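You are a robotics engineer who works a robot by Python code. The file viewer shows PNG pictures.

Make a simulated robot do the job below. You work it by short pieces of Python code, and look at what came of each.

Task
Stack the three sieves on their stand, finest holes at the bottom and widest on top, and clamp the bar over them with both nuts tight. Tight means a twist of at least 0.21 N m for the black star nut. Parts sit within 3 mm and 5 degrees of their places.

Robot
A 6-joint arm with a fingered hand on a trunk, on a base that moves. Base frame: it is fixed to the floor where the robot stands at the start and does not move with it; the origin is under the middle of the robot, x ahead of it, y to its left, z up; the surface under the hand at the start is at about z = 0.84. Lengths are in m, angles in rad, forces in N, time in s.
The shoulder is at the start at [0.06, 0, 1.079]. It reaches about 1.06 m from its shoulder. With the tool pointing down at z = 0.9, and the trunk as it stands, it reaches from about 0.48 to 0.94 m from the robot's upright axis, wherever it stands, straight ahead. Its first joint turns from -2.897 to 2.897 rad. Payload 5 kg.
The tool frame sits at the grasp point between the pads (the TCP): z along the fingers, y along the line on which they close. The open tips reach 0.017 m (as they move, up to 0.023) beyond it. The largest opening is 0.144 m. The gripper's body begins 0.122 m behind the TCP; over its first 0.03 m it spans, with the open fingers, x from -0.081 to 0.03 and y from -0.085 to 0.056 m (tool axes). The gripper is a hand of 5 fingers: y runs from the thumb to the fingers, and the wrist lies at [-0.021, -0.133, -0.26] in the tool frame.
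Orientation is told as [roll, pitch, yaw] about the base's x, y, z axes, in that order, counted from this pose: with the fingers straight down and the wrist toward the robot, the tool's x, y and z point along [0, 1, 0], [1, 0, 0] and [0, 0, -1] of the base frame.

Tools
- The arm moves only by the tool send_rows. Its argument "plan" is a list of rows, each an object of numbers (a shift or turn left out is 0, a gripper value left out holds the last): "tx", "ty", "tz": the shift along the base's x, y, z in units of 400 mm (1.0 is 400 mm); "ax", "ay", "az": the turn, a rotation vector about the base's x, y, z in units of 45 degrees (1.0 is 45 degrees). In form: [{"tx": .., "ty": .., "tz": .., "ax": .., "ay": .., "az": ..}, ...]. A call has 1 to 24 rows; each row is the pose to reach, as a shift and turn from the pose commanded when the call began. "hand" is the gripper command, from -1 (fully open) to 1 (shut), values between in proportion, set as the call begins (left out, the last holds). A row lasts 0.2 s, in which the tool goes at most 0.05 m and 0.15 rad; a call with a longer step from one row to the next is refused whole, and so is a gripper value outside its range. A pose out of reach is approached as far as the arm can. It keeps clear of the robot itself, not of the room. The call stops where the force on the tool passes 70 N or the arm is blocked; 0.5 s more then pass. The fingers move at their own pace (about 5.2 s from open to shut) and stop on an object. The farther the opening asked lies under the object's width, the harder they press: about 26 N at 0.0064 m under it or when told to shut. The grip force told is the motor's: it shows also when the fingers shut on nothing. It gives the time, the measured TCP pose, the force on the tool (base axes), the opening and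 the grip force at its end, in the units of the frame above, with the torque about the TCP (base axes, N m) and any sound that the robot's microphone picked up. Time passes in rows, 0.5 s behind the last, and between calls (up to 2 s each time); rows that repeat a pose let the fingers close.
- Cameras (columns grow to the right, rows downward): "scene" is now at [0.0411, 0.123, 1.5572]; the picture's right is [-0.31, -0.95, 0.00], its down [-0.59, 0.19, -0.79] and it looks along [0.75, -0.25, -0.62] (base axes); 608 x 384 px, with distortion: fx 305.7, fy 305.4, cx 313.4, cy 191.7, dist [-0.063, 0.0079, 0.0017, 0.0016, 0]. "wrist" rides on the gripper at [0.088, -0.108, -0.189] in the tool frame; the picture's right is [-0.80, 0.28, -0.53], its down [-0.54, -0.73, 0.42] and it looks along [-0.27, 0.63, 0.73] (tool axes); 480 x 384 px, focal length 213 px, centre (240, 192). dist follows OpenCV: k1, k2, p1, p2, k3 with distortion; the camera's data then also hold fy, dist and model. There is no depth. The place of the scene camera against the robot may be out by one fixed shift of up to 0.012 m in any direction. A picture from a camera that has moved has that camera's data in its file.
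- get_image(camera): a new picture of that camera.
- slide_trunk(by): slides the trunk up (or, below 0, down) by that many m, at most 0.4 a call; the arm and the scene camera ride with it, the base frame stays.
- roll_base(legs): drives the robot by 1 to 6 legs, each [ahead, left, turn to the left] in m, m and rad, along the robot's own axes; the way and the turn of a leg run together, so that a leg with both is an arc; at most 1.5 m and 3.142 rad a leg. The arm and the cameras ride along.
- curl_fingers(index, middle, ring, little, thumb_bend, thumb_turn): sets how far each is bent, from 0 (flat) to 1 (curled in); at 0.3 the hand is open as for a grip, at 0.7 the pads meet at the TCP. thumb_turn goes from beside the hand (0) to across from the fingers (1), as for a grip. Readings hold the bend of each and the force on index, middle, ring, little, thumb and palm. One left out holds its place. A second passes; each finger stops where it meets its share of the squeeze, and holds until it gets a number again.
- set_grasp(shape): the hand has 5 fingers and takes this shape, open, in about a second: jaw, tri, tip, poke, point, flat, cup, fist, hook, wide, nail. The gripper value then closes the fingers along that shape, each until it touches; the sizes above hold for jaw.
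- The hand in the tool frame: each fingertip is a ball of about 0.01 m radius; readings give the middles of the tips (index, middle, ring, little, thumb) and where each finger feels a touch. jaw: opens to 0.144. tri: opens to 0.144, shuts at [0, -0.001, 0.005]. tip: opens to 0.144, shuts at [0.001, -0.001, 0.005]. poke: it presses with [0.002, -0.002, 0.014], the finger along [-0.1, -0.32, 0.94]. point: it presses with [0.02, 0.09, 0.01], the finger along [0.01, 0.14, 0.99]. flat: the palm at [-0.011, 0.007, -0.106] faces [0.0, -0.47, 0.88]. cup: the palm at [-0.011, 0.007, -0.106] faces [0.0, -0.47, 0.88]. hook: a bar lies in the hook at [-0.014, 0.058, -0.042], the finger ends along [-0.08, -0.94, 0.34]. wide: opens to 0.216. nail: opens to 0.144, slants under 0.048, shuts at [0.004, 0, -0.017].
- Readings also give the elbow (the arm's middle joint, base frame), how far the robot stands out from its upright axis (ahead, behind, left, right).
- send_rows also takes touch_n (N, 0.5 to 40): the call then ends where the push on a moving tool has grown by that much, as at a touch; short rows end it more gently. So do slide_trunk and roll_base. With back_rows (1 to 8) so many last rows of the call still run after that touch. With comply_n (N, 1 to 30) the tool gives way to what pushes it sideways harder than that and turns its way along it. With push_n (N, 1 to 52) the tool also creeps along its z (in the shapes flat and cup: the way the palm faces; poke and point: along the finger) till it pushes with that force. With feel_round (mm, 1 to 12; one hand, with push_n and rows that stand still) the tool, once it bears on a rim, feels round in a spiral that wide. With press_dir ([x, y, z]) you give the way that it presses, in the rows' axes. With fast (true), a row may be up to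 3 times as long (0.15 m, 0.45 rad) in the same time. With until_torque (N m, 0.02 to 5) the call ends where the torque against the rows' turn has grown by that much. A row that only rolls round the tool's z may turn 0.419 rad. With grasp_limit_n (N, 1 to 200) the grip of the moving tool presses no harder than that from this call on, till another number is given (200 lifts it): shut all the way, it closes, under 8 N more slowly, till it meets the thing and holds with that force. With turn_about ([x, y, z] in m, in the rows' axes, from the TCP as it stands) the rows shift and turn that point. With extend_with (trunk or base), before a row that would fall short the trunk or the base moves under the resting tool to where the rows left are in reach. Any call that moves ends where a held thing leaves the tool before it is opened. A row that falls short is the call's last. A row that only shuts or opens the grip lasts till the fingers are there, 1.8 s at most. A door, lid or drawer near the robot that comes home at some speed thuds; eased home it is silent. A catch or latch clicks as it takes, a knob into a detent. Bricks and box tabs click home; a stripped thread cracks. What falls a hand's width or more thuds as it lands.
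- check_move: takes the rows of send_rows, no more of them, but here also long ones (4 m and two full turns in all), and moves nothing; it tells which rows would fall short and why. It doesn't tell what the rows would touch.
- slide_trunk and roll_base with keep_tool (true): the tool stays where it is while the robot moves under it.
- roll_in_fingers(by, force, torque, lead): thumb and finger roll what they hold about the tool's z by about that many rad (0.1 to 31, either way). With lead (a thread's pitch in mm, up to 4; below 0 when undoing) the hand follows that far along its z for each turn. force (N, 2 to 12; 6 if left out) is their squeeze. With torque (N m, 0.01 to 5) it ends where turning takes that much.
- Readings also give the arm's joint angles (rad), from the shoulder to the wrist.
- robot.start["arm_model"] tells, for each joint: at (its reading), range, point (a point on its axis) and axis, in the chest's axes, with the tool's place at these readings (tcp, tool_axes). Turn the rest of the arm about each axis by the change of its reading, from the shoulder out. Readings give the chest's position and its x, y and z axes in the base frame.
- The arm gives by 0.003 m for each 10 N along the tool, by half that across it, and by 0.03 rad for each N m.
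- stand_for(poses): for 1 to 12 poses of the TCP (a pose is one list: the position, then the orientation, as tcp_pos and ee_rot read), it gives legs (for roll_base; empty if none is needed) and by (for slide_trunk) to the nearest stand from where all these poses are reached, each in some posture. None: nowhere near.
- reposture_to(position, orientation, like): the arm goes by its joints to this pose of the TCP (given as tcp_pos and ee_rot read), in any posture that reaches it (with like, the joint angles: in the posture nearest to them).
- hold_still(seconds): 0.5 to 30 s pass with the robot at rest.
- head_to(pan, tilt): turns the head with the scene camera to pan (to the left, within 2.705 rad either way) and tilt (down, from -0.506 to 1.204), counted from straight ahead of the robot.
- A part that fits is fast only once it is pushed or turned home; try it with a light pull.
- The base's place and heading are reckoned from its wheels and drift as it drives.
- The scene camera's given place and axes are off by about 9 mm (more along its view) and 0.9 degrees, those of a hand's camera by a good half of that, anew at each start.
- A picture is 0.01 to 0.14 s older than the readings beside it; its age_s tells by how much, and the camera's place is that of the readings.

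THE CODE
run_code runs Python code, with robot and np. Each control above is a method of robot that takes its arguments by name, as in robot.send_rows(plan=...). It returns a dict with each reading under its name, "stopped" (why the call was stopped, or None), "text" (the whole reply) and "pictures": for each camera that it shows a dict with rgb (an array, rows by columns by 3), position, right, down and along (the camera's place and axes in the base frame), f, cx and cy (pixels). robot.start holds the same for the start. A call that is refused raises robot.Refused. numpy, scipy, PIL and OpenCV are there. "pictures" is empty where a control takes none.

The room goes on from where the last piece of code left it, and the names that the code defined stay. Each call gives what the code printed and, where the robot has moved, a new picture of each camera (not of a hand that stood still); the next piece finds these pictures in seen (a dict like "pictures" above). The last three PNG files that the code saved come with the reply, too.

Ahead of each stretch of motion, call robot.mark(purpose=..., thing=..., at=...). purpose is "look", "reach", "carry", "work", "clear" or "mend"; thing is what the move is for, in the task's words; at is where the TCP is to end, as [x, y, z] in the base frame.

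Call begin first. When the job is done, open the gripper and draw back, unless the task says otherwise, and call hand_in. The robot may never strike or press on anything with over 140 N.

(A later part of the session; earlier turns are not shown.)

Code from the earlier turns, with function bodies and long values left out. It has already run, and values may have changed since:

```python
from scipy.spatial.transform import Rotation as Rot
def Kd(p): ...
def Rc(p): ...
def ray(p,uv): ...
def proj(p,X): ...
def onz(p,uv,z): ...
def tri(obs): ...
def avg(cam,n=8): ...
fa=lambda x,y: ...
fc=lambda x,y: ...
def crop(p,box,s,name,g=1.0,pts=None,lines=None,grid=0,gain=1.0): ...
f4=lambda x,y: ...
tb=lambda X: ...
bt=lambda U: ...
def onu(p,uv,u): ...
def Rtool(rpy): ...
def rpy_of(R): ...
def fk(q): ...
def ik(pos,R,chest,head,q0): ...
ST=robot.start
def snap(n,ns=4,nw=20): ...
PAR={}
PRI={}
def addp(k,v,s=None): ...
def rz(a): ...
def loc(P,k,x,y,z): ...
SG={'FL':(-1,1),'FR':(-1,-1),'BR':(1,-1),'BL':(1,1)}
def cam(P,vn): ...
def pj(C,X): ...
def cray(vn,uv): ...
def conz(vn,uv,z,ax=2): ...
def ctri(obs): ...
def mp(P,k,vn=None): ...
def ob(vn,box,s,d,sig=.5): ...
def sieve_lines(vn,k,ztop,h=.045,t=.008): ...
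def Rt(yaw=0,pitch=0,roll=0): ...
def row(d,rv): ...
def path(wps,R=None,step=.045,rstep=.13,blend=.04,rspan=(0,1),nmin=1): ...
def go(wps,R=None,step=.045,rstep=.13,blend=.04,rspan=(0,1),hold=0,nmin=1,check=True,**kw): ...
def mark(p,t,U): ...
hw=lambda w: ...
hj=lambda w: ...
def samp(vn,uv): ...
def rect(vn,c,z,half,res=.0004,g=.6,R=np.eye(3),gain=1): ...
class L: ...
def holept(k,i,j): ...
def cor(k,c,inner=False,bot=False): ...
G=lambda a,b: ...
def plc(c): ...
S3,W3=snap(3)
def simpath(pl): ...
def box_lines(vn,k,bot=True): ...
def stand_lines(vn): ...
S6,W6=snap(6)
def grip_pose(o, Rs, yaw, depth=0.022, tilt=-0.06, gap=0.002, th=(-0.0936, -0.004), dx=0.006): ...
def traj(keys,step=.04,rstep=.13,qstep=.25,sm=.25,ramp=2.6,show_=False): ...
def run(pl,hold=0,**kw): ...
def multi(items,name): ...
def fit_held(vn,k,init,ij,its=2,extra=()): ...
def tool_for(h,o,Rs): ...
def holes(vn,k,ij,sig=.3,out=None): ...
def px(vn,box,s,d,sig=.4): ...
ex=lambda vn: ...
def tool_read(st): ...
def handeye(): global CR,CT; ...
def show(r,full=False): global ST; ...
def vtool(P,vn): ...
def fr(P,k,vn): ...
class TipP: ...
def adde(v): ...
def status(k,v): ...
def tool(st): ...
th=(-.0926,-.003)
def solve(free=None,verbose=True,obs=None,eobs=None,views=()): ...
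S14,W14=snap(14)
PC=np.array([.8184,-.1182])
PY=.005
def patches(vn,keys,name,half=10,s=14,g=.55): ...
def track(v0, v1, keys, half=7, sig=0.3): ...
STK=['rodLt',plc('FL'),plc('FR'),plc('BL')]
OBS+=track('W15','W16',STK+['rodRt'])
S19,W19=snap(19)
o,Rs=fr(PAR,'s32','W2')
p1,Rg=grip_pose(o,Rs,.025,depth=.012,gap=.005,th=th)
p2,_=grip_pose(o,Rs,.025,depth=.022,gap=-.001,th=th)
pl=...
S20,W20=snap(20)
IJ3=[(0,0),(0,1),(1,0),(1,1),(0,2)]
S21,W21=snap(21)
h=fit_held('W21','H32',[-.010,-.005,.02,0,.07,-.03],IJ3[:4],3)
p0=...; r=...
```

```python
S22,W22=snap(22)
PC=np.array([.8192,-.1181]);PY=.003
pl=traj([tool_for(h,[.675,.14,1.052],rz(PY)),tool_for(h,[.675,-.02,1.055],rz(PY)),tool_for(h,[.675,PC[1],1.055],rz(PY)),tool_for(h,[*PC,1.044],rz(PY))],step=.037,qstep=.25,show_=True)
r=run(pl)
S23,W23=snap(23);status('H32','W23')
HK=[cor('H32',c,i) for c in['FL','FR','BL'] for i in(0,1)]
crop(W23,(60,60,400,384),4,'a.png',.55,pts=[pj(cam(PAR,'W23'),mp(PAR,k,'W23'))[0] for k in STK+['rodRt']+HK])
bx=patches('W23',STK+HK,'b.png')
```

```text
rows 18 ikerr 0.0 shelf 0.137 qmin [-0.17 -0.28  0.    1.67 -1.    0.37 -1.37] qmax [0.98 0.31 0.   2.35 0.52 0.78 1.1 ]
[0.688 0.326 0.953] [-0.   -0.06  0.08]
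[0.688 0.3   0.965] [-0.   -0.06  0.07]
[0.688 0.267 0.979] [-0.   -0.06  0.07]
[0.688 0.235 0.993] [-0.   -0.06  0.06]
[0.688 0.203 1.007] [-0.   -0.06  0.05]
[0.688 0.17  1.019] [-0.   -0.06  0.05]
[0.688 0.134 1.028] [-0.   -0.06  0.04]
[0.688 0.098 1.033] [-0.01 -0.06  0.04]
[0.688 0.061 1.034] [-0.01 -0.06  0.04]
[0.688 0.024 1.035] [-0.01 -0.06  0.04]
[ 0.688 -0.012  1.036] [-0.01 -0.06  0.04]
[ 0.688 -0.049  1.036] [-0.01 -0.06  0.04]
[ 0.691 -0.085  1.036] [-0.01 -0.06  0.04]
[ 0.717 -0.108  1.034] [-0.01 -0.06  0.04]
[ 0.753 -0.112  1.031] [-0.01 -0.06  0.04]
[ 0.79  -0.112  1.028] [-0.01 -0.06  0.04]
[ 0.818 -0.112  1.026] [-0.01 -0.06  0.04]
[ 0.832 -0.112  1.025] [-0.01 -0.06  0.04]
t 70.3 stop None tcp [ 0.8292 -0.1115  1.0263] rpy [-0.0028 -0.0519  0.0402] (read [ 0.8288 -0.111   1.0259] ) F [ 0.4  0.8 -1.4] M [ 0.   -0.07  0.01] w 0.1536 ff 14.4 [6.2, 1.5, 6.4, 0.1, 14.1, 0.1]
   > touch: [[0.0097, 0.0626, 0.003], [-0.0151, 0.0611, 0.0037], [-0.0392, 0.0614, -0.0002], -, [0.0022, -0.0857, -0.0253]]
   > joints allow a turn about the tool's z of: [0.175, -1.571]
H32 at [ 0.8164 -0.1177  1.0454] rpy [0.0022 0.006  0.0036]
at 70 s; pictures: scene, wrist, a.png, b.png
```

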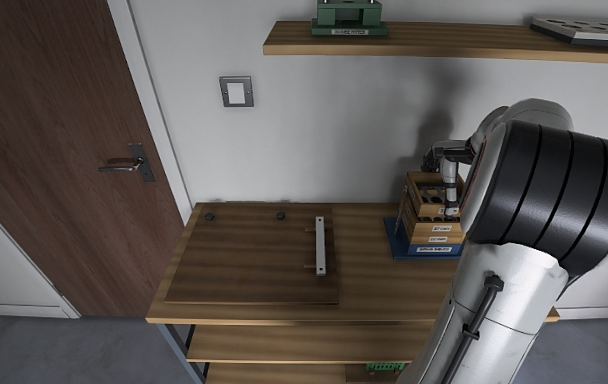

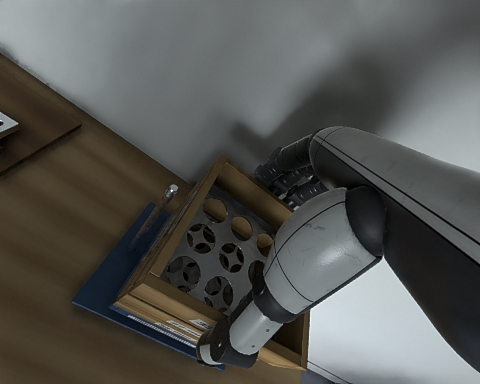

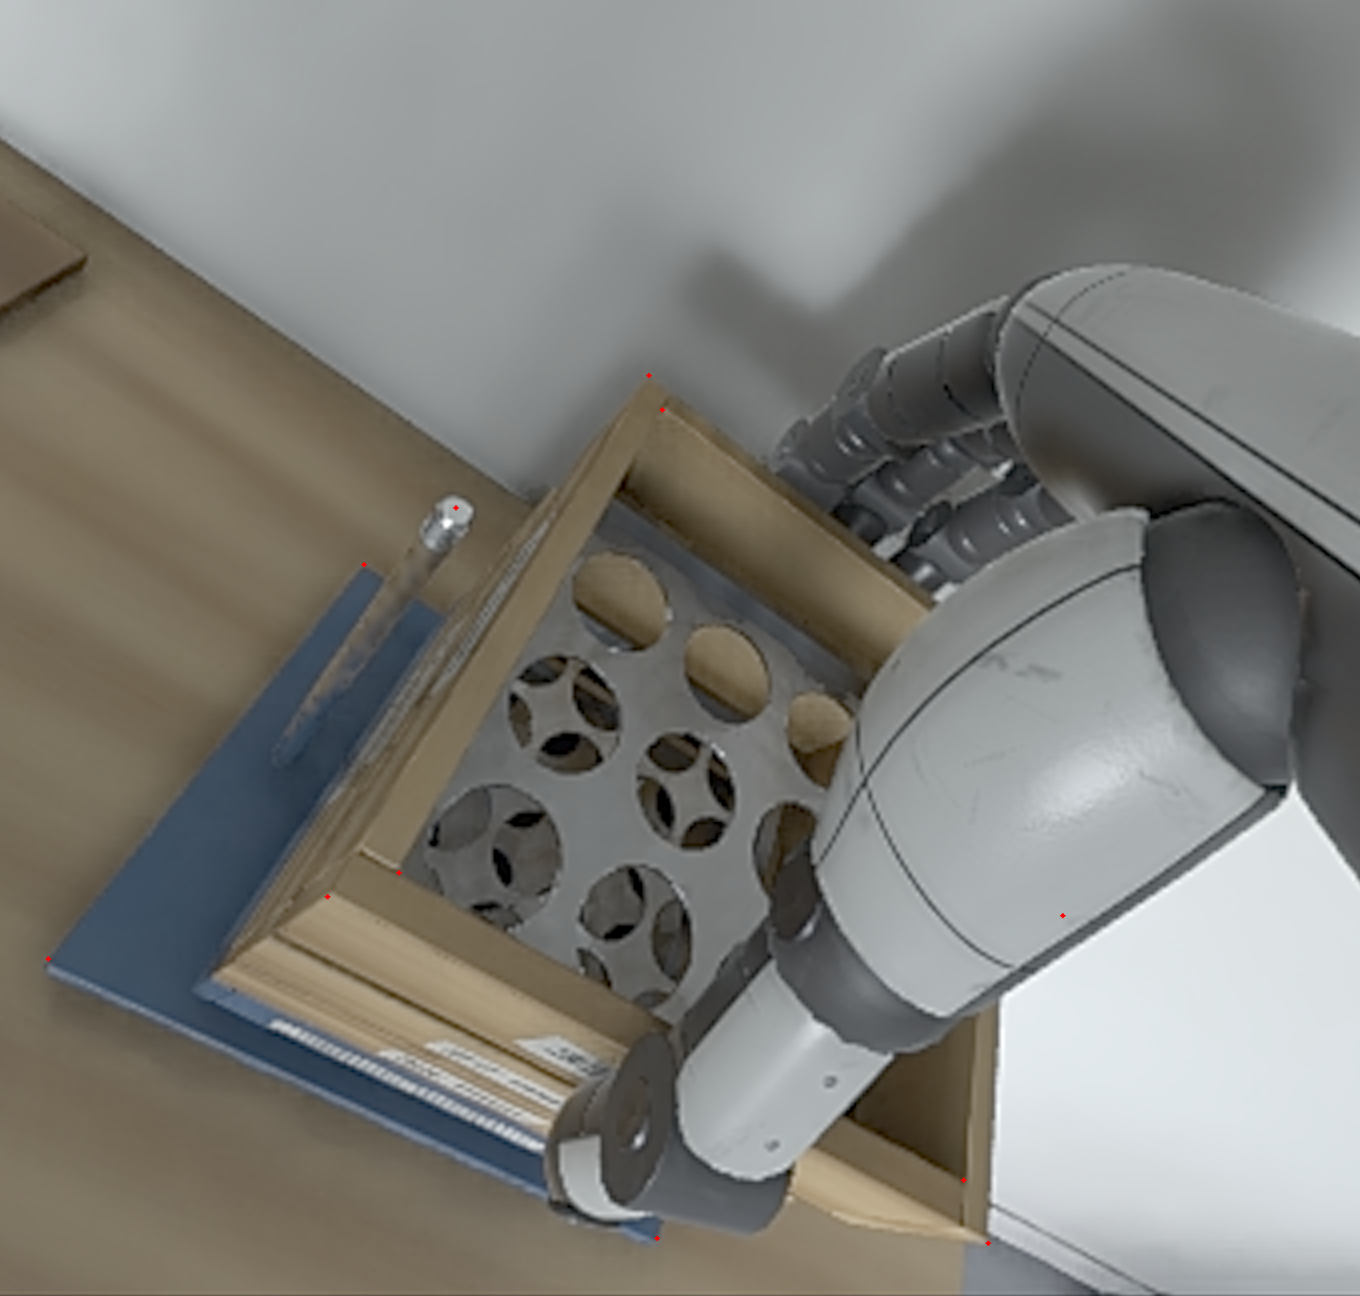

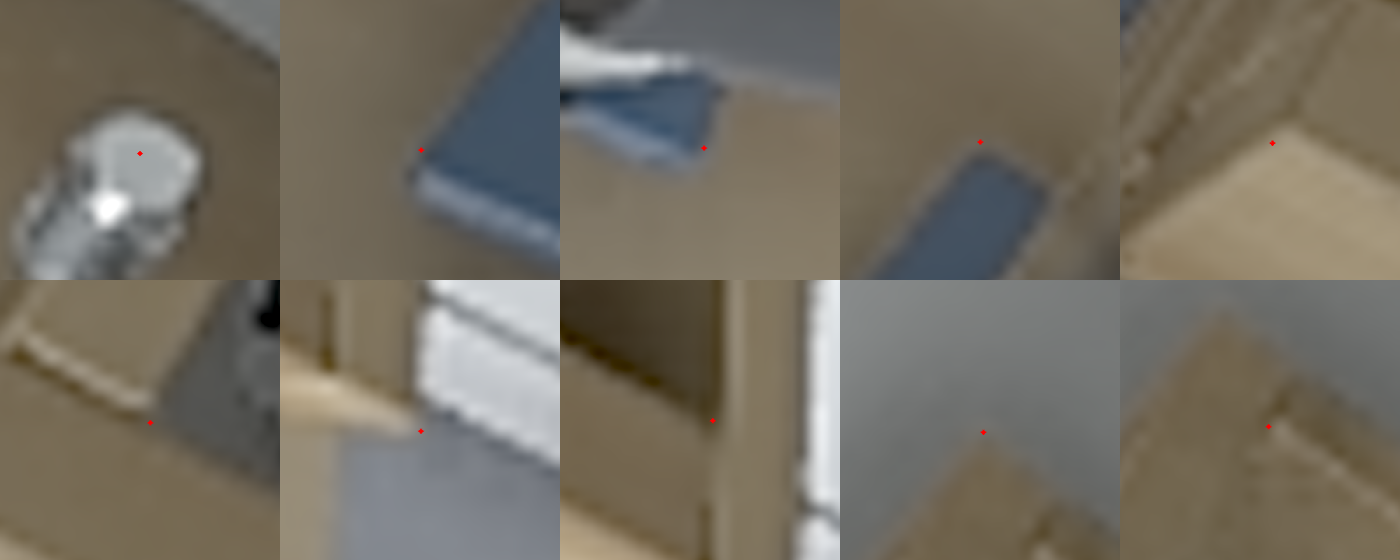

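```python
def obd(vn,keys,ds,s=14,sig=.4):
    C=cam(PAR,vn)
    for k,d in zip(keys,ds):
        if d is not None: OBS.append((vn,k,pj(C,mp(PAR,k,vn))[0]+np.array(d)/s,sig))
obd('W23',STK+HK,[(4,4),(-9,14),(-4,7),(0,3),(0,-8),(3,-3),(-2,3),(0,0),(0,0),(0,0)])
holes('W22','H32',IJ3[:4],.2)
adde('W23');solve(['H32','eW23'],views=['W23']);status('H32','W23');h=PAR['H32']
ST['fix']=vtool(PAR,'W23')
pa,Ra=tool_for(h,[*PC,1.039],rz(PY));pb,_=tool_for(h,[*PC,1.031],rz(PY))
r=go([pa,pb],None if np.linalg.norm(Rot.from_matrix(Ra@ST['fix'][1].T).as_rotvec())<.004 else Ra,step=.008,blend=.003,rspan=(0,.5),check=False)
S24,W24=snap(24);status('H32','W24')
patches('W24',STK+['rodRt'],'a.png')
crop(W24,(90,190,280,380),7,'b.png',.55,pts=[pj(cam(PAR,'W24'),mp(PAR,k,'W24'))[0] for k in [cor('P27b','FL'),cor('H32','FL',False,True)]])
```

```text
W22 H32 [16.475   0.3075] [16.6   0.51]
H32 [-0.0121 -0.0056  0.0198  0.0086  0.0627 -0.0378]
eW23 [ 0.0003  0.0002 -0.0002 -0.0003 -0.0008  0.0002]
H32 at [ 0.8168 -0.1174  1.0454] rpy [0.0063 0.01   0.0026]
t 71.2 stop None tcp [ 0.8337 -0.1121  1.0092] rpy [-0.0076 -0.0648  0.0374] (read [ 0.8331 -0.1101  1.0104] ) F [ 0.3  0.2 -1.6] M [ 0.05 -0.06  0.02] w 0.1536 ff 14.1 [6.3, 1.5, 6.4, 0.1, 14.2, 0.1]
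   > touch: [[0.0098, 0.0631, 0.0026], [-0.0149, 0.0623, 0.0029], [-0.0393, 0.0619, -0.0003], -, [0.0019, -0.0857, -0.0251]]
   > joints allow a turn about the tool's z of: [0.175, -1.571]
H32 at [ 0.8206 -0.1181  1.0283] rpy [ 0.0023 -0.0023 -0.0006]
at 71 s; pictures: scene, wrist, a.png, b.png
```

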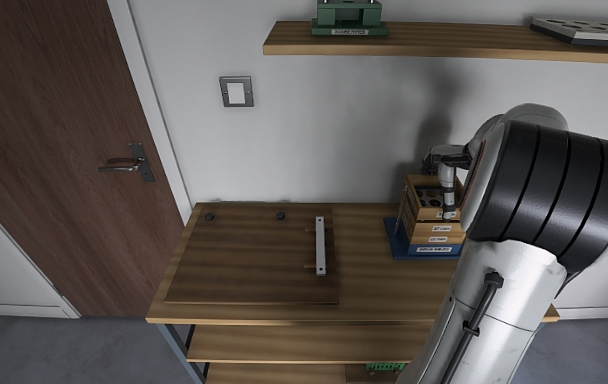

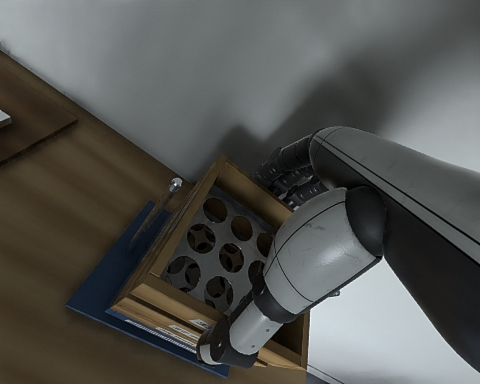

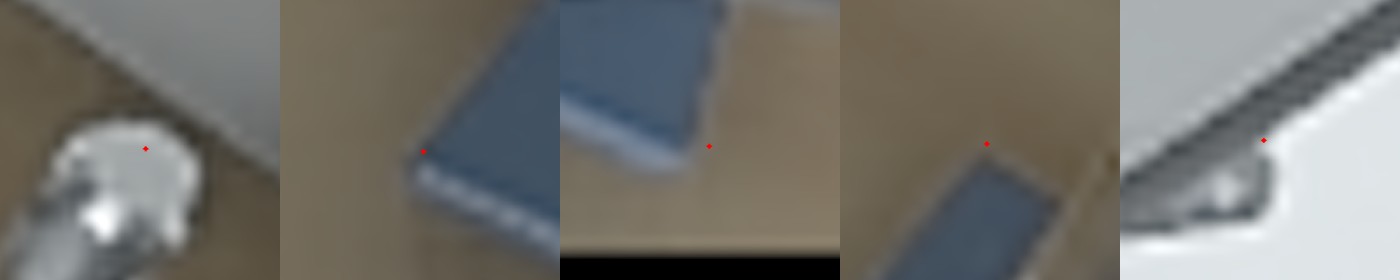

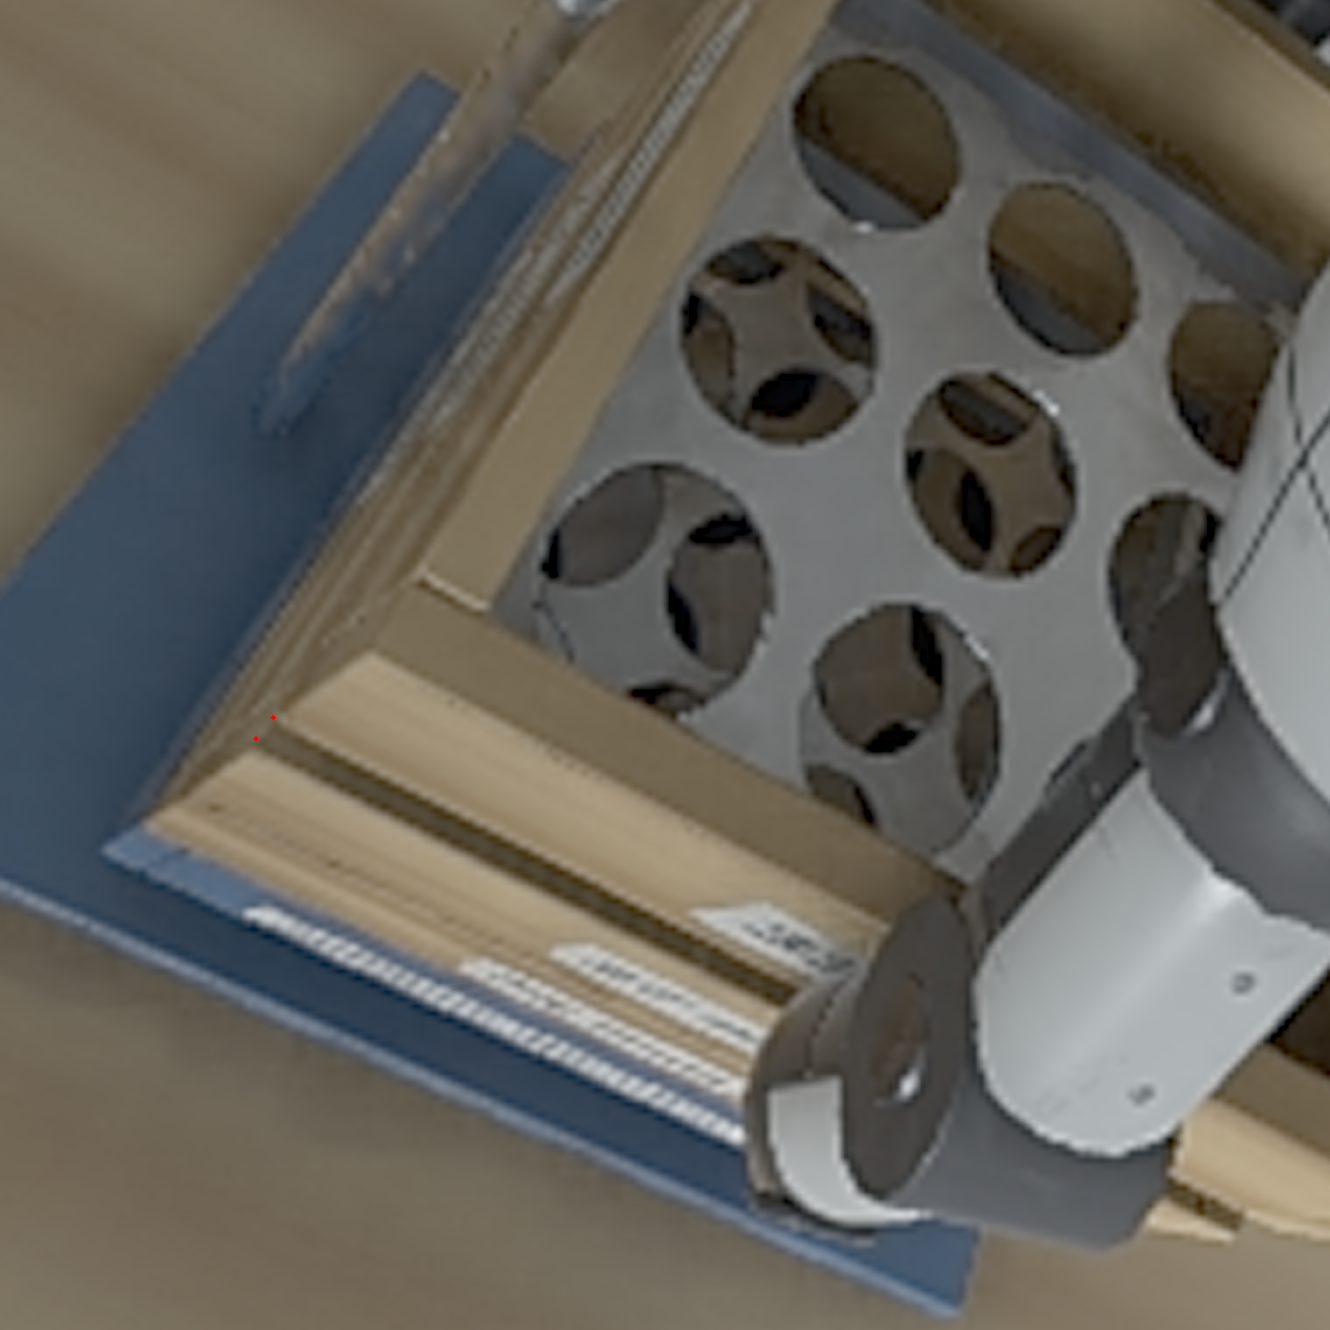

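```python
obd('W24',STK,[(-6,11),(-10,8),(-16,10),(-3,3)]);adde('W24');solve(['eW24']);o,_=status('H32','W24')
f7=lambda x,y:(90+x/7-.5,190+y/7-.5)
D=[conz('W24',f7(*a),.9797)-conz('W24',f7(*b),o[2]-.042) for a,b in[((253,752),(278,718)),((1232,1241),(1245,1219))]];print(D)
d=np.array([np.mean([D[0][0],D[1][0],PC[0]-o[0]]),np.mean([D[0][1],PC[1]-o[1]])]);print(d)
pl=[row([*d,0],[0,0,0]),row([*d,-.002],[0,0,0]),row([*d,-.005],[0,0,0]),row([*d,-.008],[0,0,0]),row([*d,-.0105],[0,0,0])]
r=robot.send_rows(plan=pl,touch_n=4);show(r)
S25,W25=snap(25);status('H32','W25')
multi([(S25,(380,150,490,260),7,.6),(W25,(90,220,245,375),5,.55)],'a.png')
```

```text
eW24 [ 0.0005  0.      0.0003 -0.0008 -0.0006  0.0007]
H32 at [ 0.8212 -0.1181  1.0287] rpy [ 0.0015 -0.0029  0.0001]
[array([-0.0027, -0.0004, -0.007 ]), array([-0.0017, -0.0042, -0.007 ])]
[-0.0021 -0.0002]
t 72.5 stop None tcp [ 0.8301 -0.1131  1.002 ] rpy [-0.0091 -0.065   0.0398] (read [ 0.8305 -0.1108  1.0028] ) F [ 0.7 -1.1  0.6] M [ 0.04  0.09 -0.01] w 0.1536 ff 13.8 [6.2, 1.4, 6.4, 0.0, 14.2, 0.1]
   > touch: [[0.0105, 0.0634, 0.0036], [-0.0149, 0.0612, 0.0031], [-0.0391, 0.0612, 0.0003], -, [0.0022, -0.0863, -0.0246]]
   > joints allow a turn about the tool's z of: [0.175, -1.571]
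H32 at [ 0.817 -0.119  1.021] rpy [ 0.0008 -0.0025  0.0017]
at 73 s; pictures: scene, wrist, a.png
```

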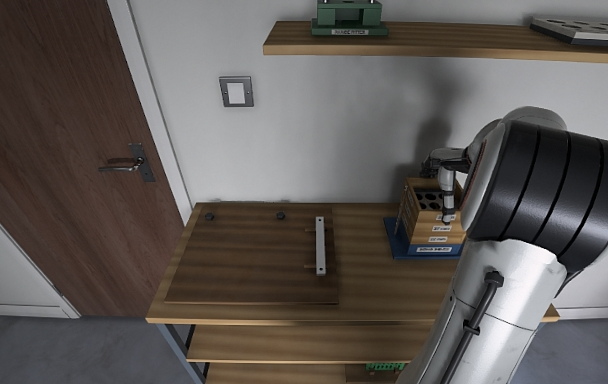

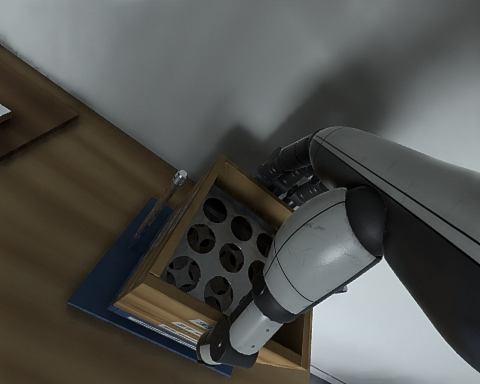

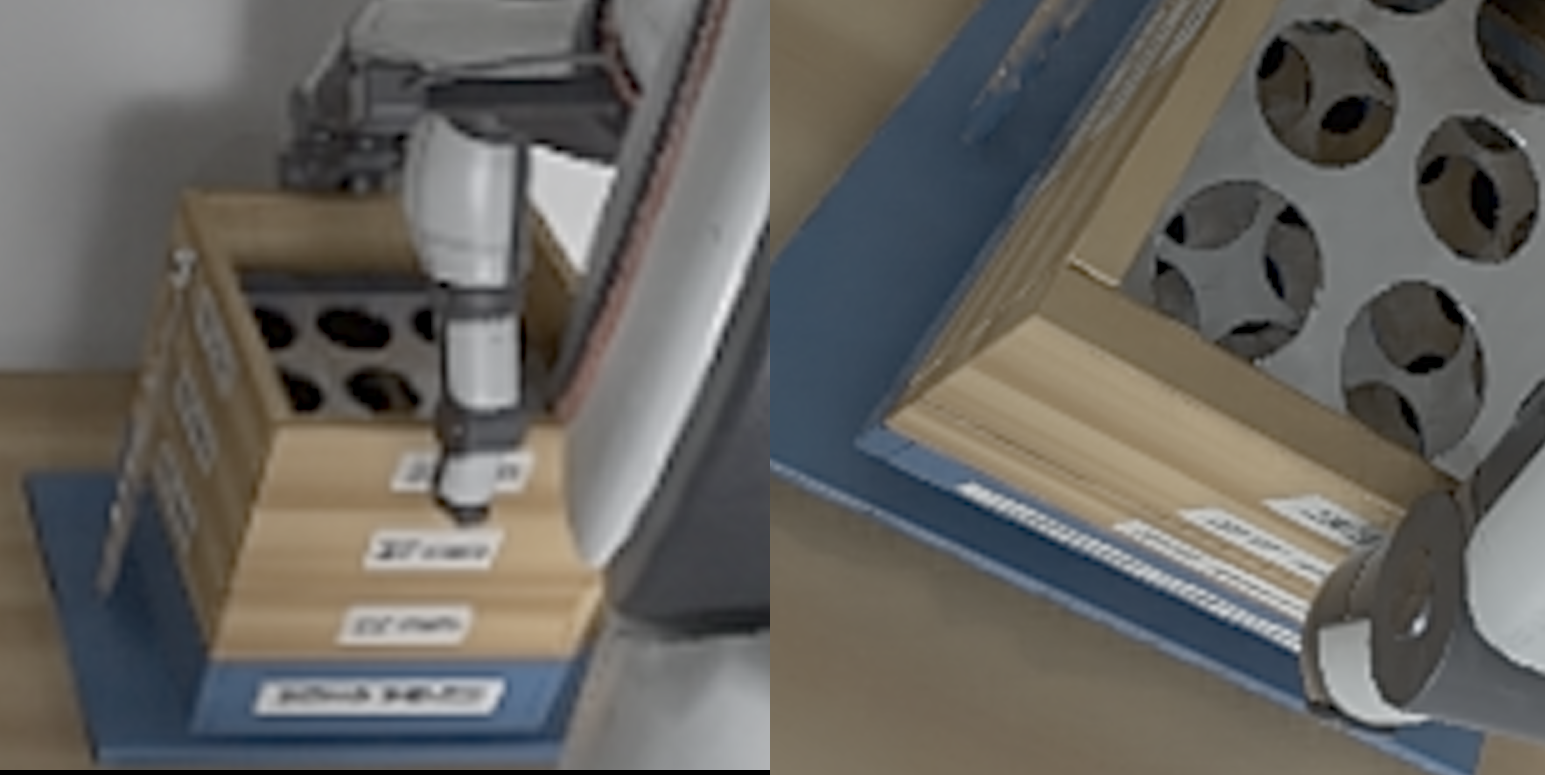

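```python
p0,Rn=tool(ST)
mark('clear','widest sieve (32 mm)',p0+[-.04,0,.07])
r=robot.curl_fingers(index=.25,middle=.26,ring=.25);show(r);print(r['fingertips'])
p0,Rn=tool(ST)
r=go([p0+[-.009,0,.001],p0+[-.009,0,.047],p0+[-.045,0,.075]],None,step=.025,blend=.012,check=False)
S26,W26=snap(26)
addp('P32b',[*PC,1.0217,0,0,PY],[.002,.002,.0007,.001,.001,.01])
crop(W26,(60,60,400,384),4,'a.png',.55,pts=[pj(cam(PAR,'W26'),mp(PAR,k,'W26'))[0] for k in STK+[cor('P32b',c,i) for c in SG for i in(0,1)]])
addp('bth',.01,.003)
def bc(k,c,bot=False): s=SG[c];return L(k,lambda P:[s[0]*P['bl'][0],s[1]*P['bw'][0],-bot*P['bth'][0]],'bar'+c+'b'*bot)
def bar_lines(vn,k,r=.005):
    C=cam(PAR,vn);an=np.linspace(0,2*np.pi,24)
    return [pj(C,[bc(k,c,b)(PAR,vn) for c in['FL','FR','BR','BL','FL']]) for b in(0,1)]+[pj(C,[L(k,lambda P:[s*P['hd'][0]+r*np.cos(a),r*np.sin(a),0])(PAR,vn) for a in an]) for s in(-1,1)]
multi([(W21,(305,280,355,345),10,.6,dict(lines=bar_lines('W21','bar'))),(W6,(0,120,60,185),10,.6,dict(lines=bar_lines('W6','bar'))),(W3,(335,285,390,350),10,.6,dict(lines=bar_lines('W3','bar')))],'b.png')
multi([(W21,(155,42,195,82),12,.5),(W14,(232,108,272,148),12,.5),(W3,(136,144,176,184),12,.5)],'c.png')
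```

```text
t 74.5 stop None tcp [ 0.8312 -0.11    1.0006] rpy [-0.0103 -0.0647  0.041 ] (read [ 0.831  -0.1117  1.0021] ) F [-0.6 -0.4  0. ] M [ 0.02 -0.03  0.  ] w 0.1757 ff 0.3 [0.0, 0.0, 0.0, 0.0, 0.9, 0.1]
   > mean force: [-1.07, 0.26, 0.21]
   > touch: [-, -, -, -, [0.0006, -0.0855, -0.0261]]
[[0.0112, 0.0923, 0.0002], [-0.016, 0.0927, 0.0034], [-0.0406, 0.0913, -0.0031], [-0.0608, 0.0884, -0.032], [0.0021, -0.0976, -0.0053]]
t 76.2 stop None tcp [ 0.7862 -0.1134  1.0765] rpy [-0.011  -0.0673  0.0387] (read [ 0.7859 -0.112   1.0767] ) F [ 0.4  0.3 -0.2] M [0.01 0.   0.01] w 0.1738 ff 0.1 [0.0, 0.1, 0.0, 0.0, 0.1, 0.1]
   > joints allow a turn about the tool's z of: [0.349, -1.571]
at 76 s; pictures: scene, wrist, a.png, b.png, c.png
```

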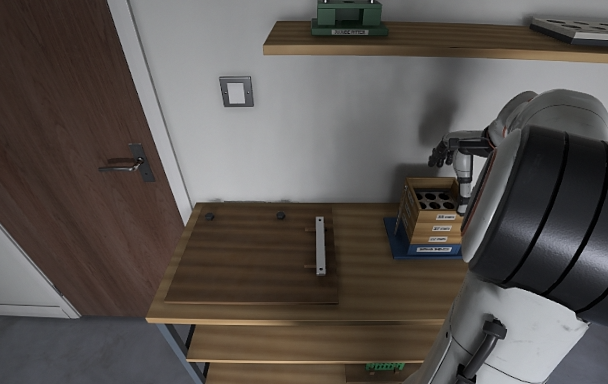

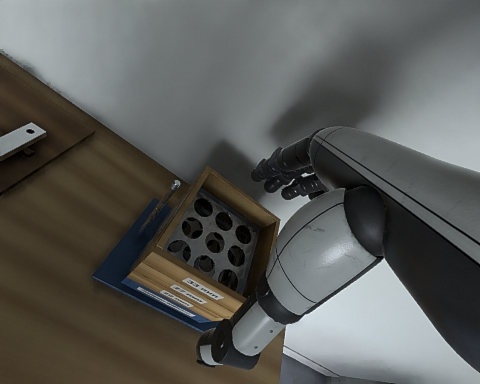

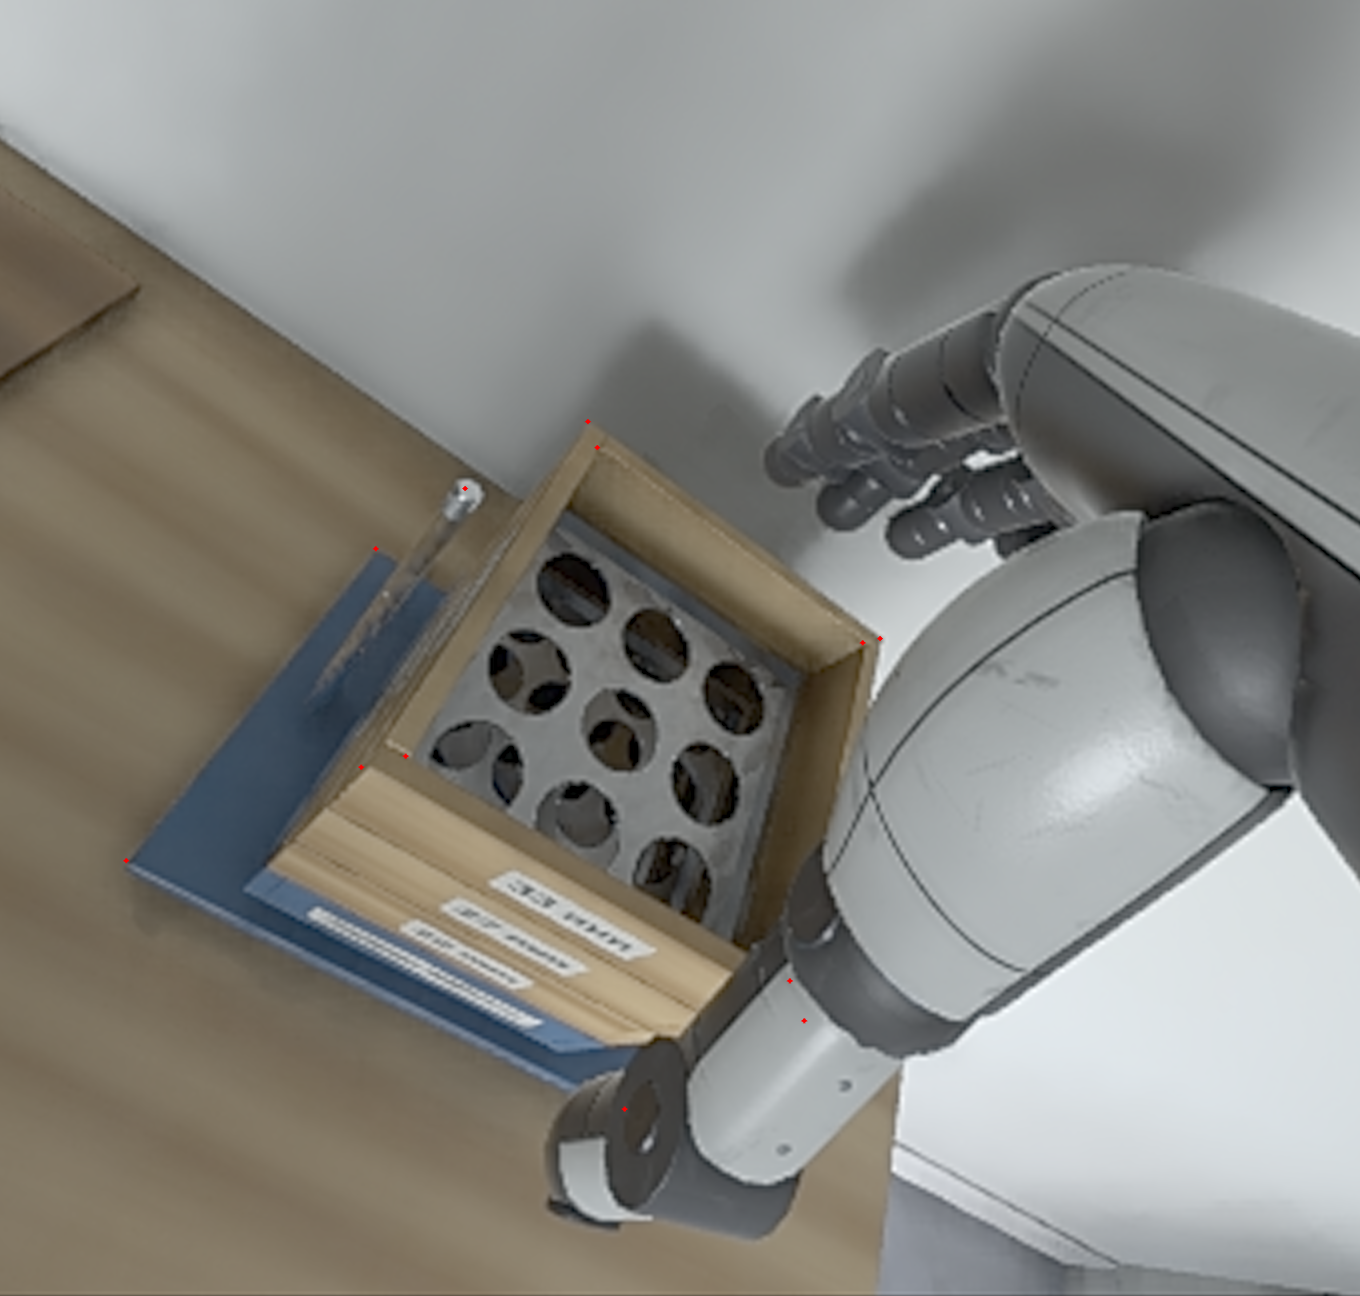

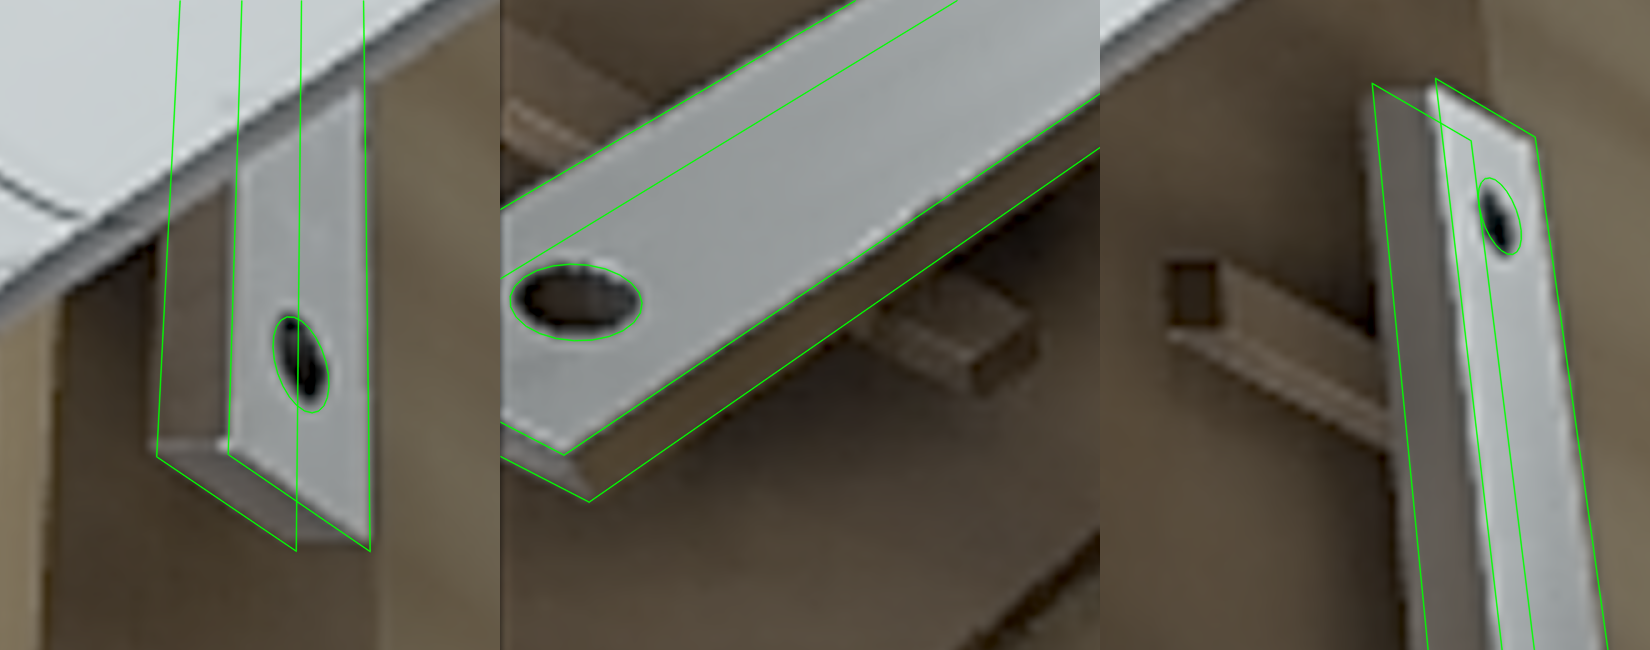

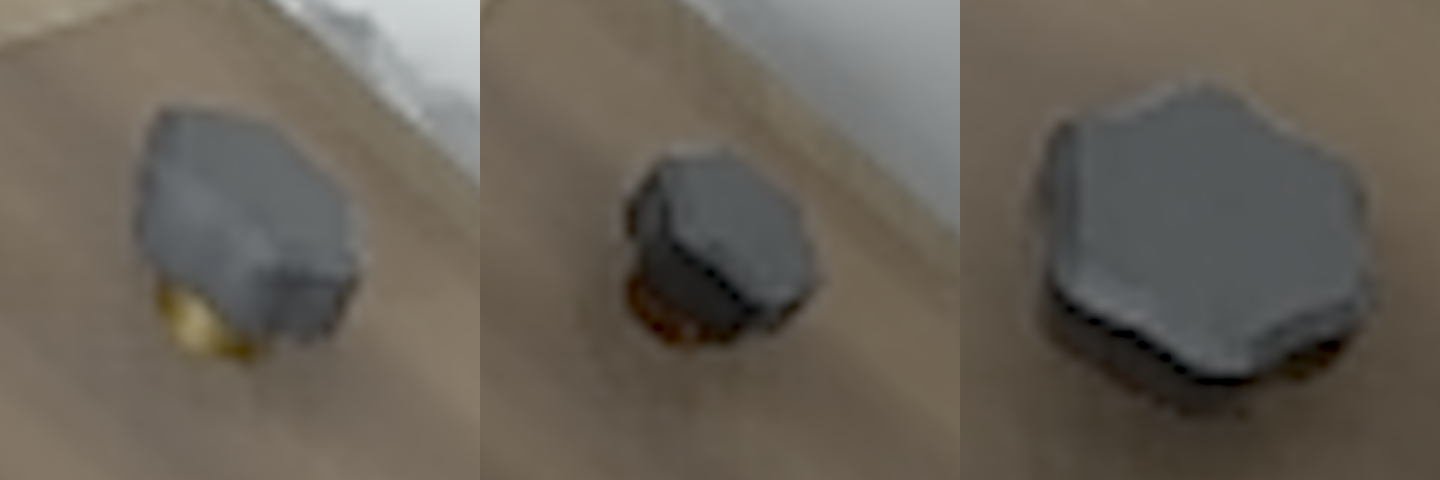

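```python
ob('W26',(60,60),4,{cor('P32b','FL'):(362,765),cor('P32b','FL',True):(406,756),cor('P32b','BL'):(589,423),cor('P32b','BR',True):(863,643),cor('P32b','BR'):(881,640),plc('FL'):(124,863),plc('BL'):(376,550),'rodLt':(468,491)},.45)
adde('W26');solve(['P32b','eW26'],views=['W26'])
B=PAR['bar'];Rb=Rt(np.pi/2+B[2]);pb=np.array([B[0]-.002,B[1],.874])
mark('reach','bar',pb)
r=robot.set_grasp(shape='tri');show(r);print(r['fingertips'])
pl=traj([([.74,.02,1.085],Rt(.35)),([.76,.17,1.03],Rt(1.1)),(pb+[0,0,.05],Rb)],step=.045,qstep=.3,show_=True)
```

```text
P32b [ 0.8197 -0.1179  1.0216 -0.      0.      0.0001]
eW26 [ 0.0003  0.0003 -0.0001 -0.     -0.0007  0.0004]
t 77.1 stop None tcp [ 0.7852 -0.1114  1.0766] rpy [-0.011  -0.065   0.0371] (read [ 0.7862 -0.1113  1.0771] ) F [-0.   0.7  0.3] M [-0.02 -0.04  0.  ] w 0.1439 ff 0.1 [0.0, 0.0, 0.1, 0.0, 0.1, 0.1]
[[0.0127, 0.0814, 0.0054], [-0.0129, 0.0837, 0.0061], [-0.0366, -0.0105, -0.0711], [-0.0519, -0.0118, -0.0789], [-0.0001, -0.0833, 0.0039]]
rows 14 ikerr 0.0 shelf 0.112 qmin [ 0.42  0.02  0.    1.61  0.3   0.83 -2.4 ] qmax [ 0.89  0.51  0.    1.88  0.38  1.41 -1.17]
[ 0.78  -0.095  1.078] [-0.01 -0.06  0.08]
[ 0.768 -0.062  1.08 ] [-0.01 -0.04  0.15]
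[ 0.755 -0.02   1.082] [-0.01 -0.02  0.26]
[0.747 0.02  1.079] [-0.   -0.01  0.39]
[0.746 0.052 1.072] [-0.   -0.    0.52]
[0.748 0.079 1.063] [-0.   -0.    0.65]
[0.751 0.105 1.053] [-0.   -0.    0.78]
[0.755 0.13  1.043] [-0.   -0.    0.91]
[0.758 0.153 1.029] [-0.   -0.    1.04]
[0.761 0.172 1.011] [-0.   -0.    1.17]
[0.764 0.186 0.986] [-0.  -0.   1.3]
[0.767 0.197 0.957] [-0.   -0.    1.43]
[0.77  0.205 0.935] [-0.   -0.    1.53]
[0.771 0.209 0.924] [0.   0.   1.58]
at 77 s; pictures: scene, wrist
```

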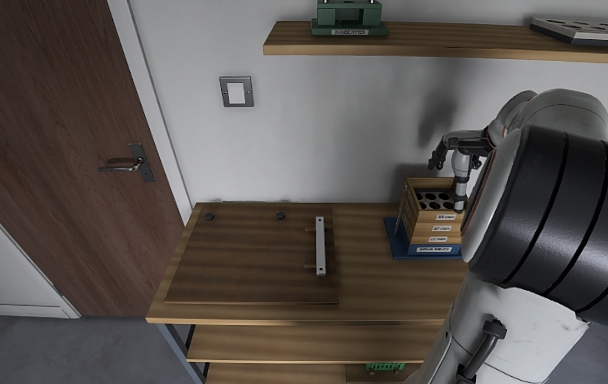

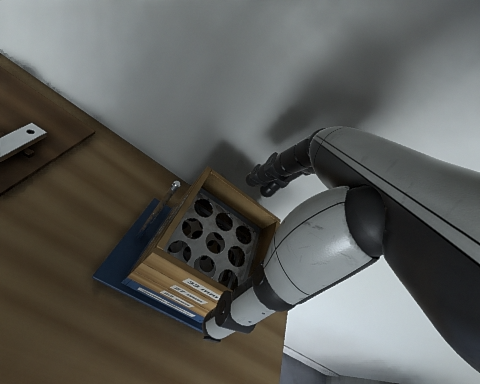

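```python
pb=np.array([B[0],B[1],.874])
pl=traj([([.74,.02,1.085],Rt(.35)),([.76,.17,1.03],Rt(1.1)),(pb+[0,0,.045],Rb)],step=.042,rstep=.12,qstep=.3)
r=run(pl,hand=hj(.05));print(r['fingertips'])
S27,W27=snap(27)
crop(W27,(0,60,480,384),3,'a.png',.55,lines=bar_lines('W27','bar',.0045),pts=[pj(cam(PAR,'W27'),mp(PAR,k))[0] for k in['nutL','nutR']])
crop(S27,(260,140,500,320),5,'b.png',.6)
```

```text
rows 15 ikerr 0.0 shelf 0.112 qmin [ 0.42  0.02  0.    1.61  0.31  0.83 -2.4 ] qmax [ 0.89  0.53  0.    1.88  0.38  1.4  -1.17]
t 80.7 stop None tcp [0.7726 0.2103 0.9183] rpy [-0.0015  0.0006  1.5772] (read [0.7725 0.21   0.9194] ) F [-0.   0.4 -0.1] M [ 0.02 -0.05 -0.01] w 0.05 ff 0.1 [0.1, 0.0, 0.0, 0.0, 0.1, 0.1]
   > joints allow a turn about the tool's z of: [1.222, -0.698]
[[0.0117, 0.0351, 0.0061], [-0.012, 0.0354, 0.005], [-0.0353, -0.0098, -0.0788], [-0.0519, -0.0115, -0.0882], [-0.0006, -0.0364, 0.0039]]
at 81 s; pictures: scene, wrist, a.png, b.png
```

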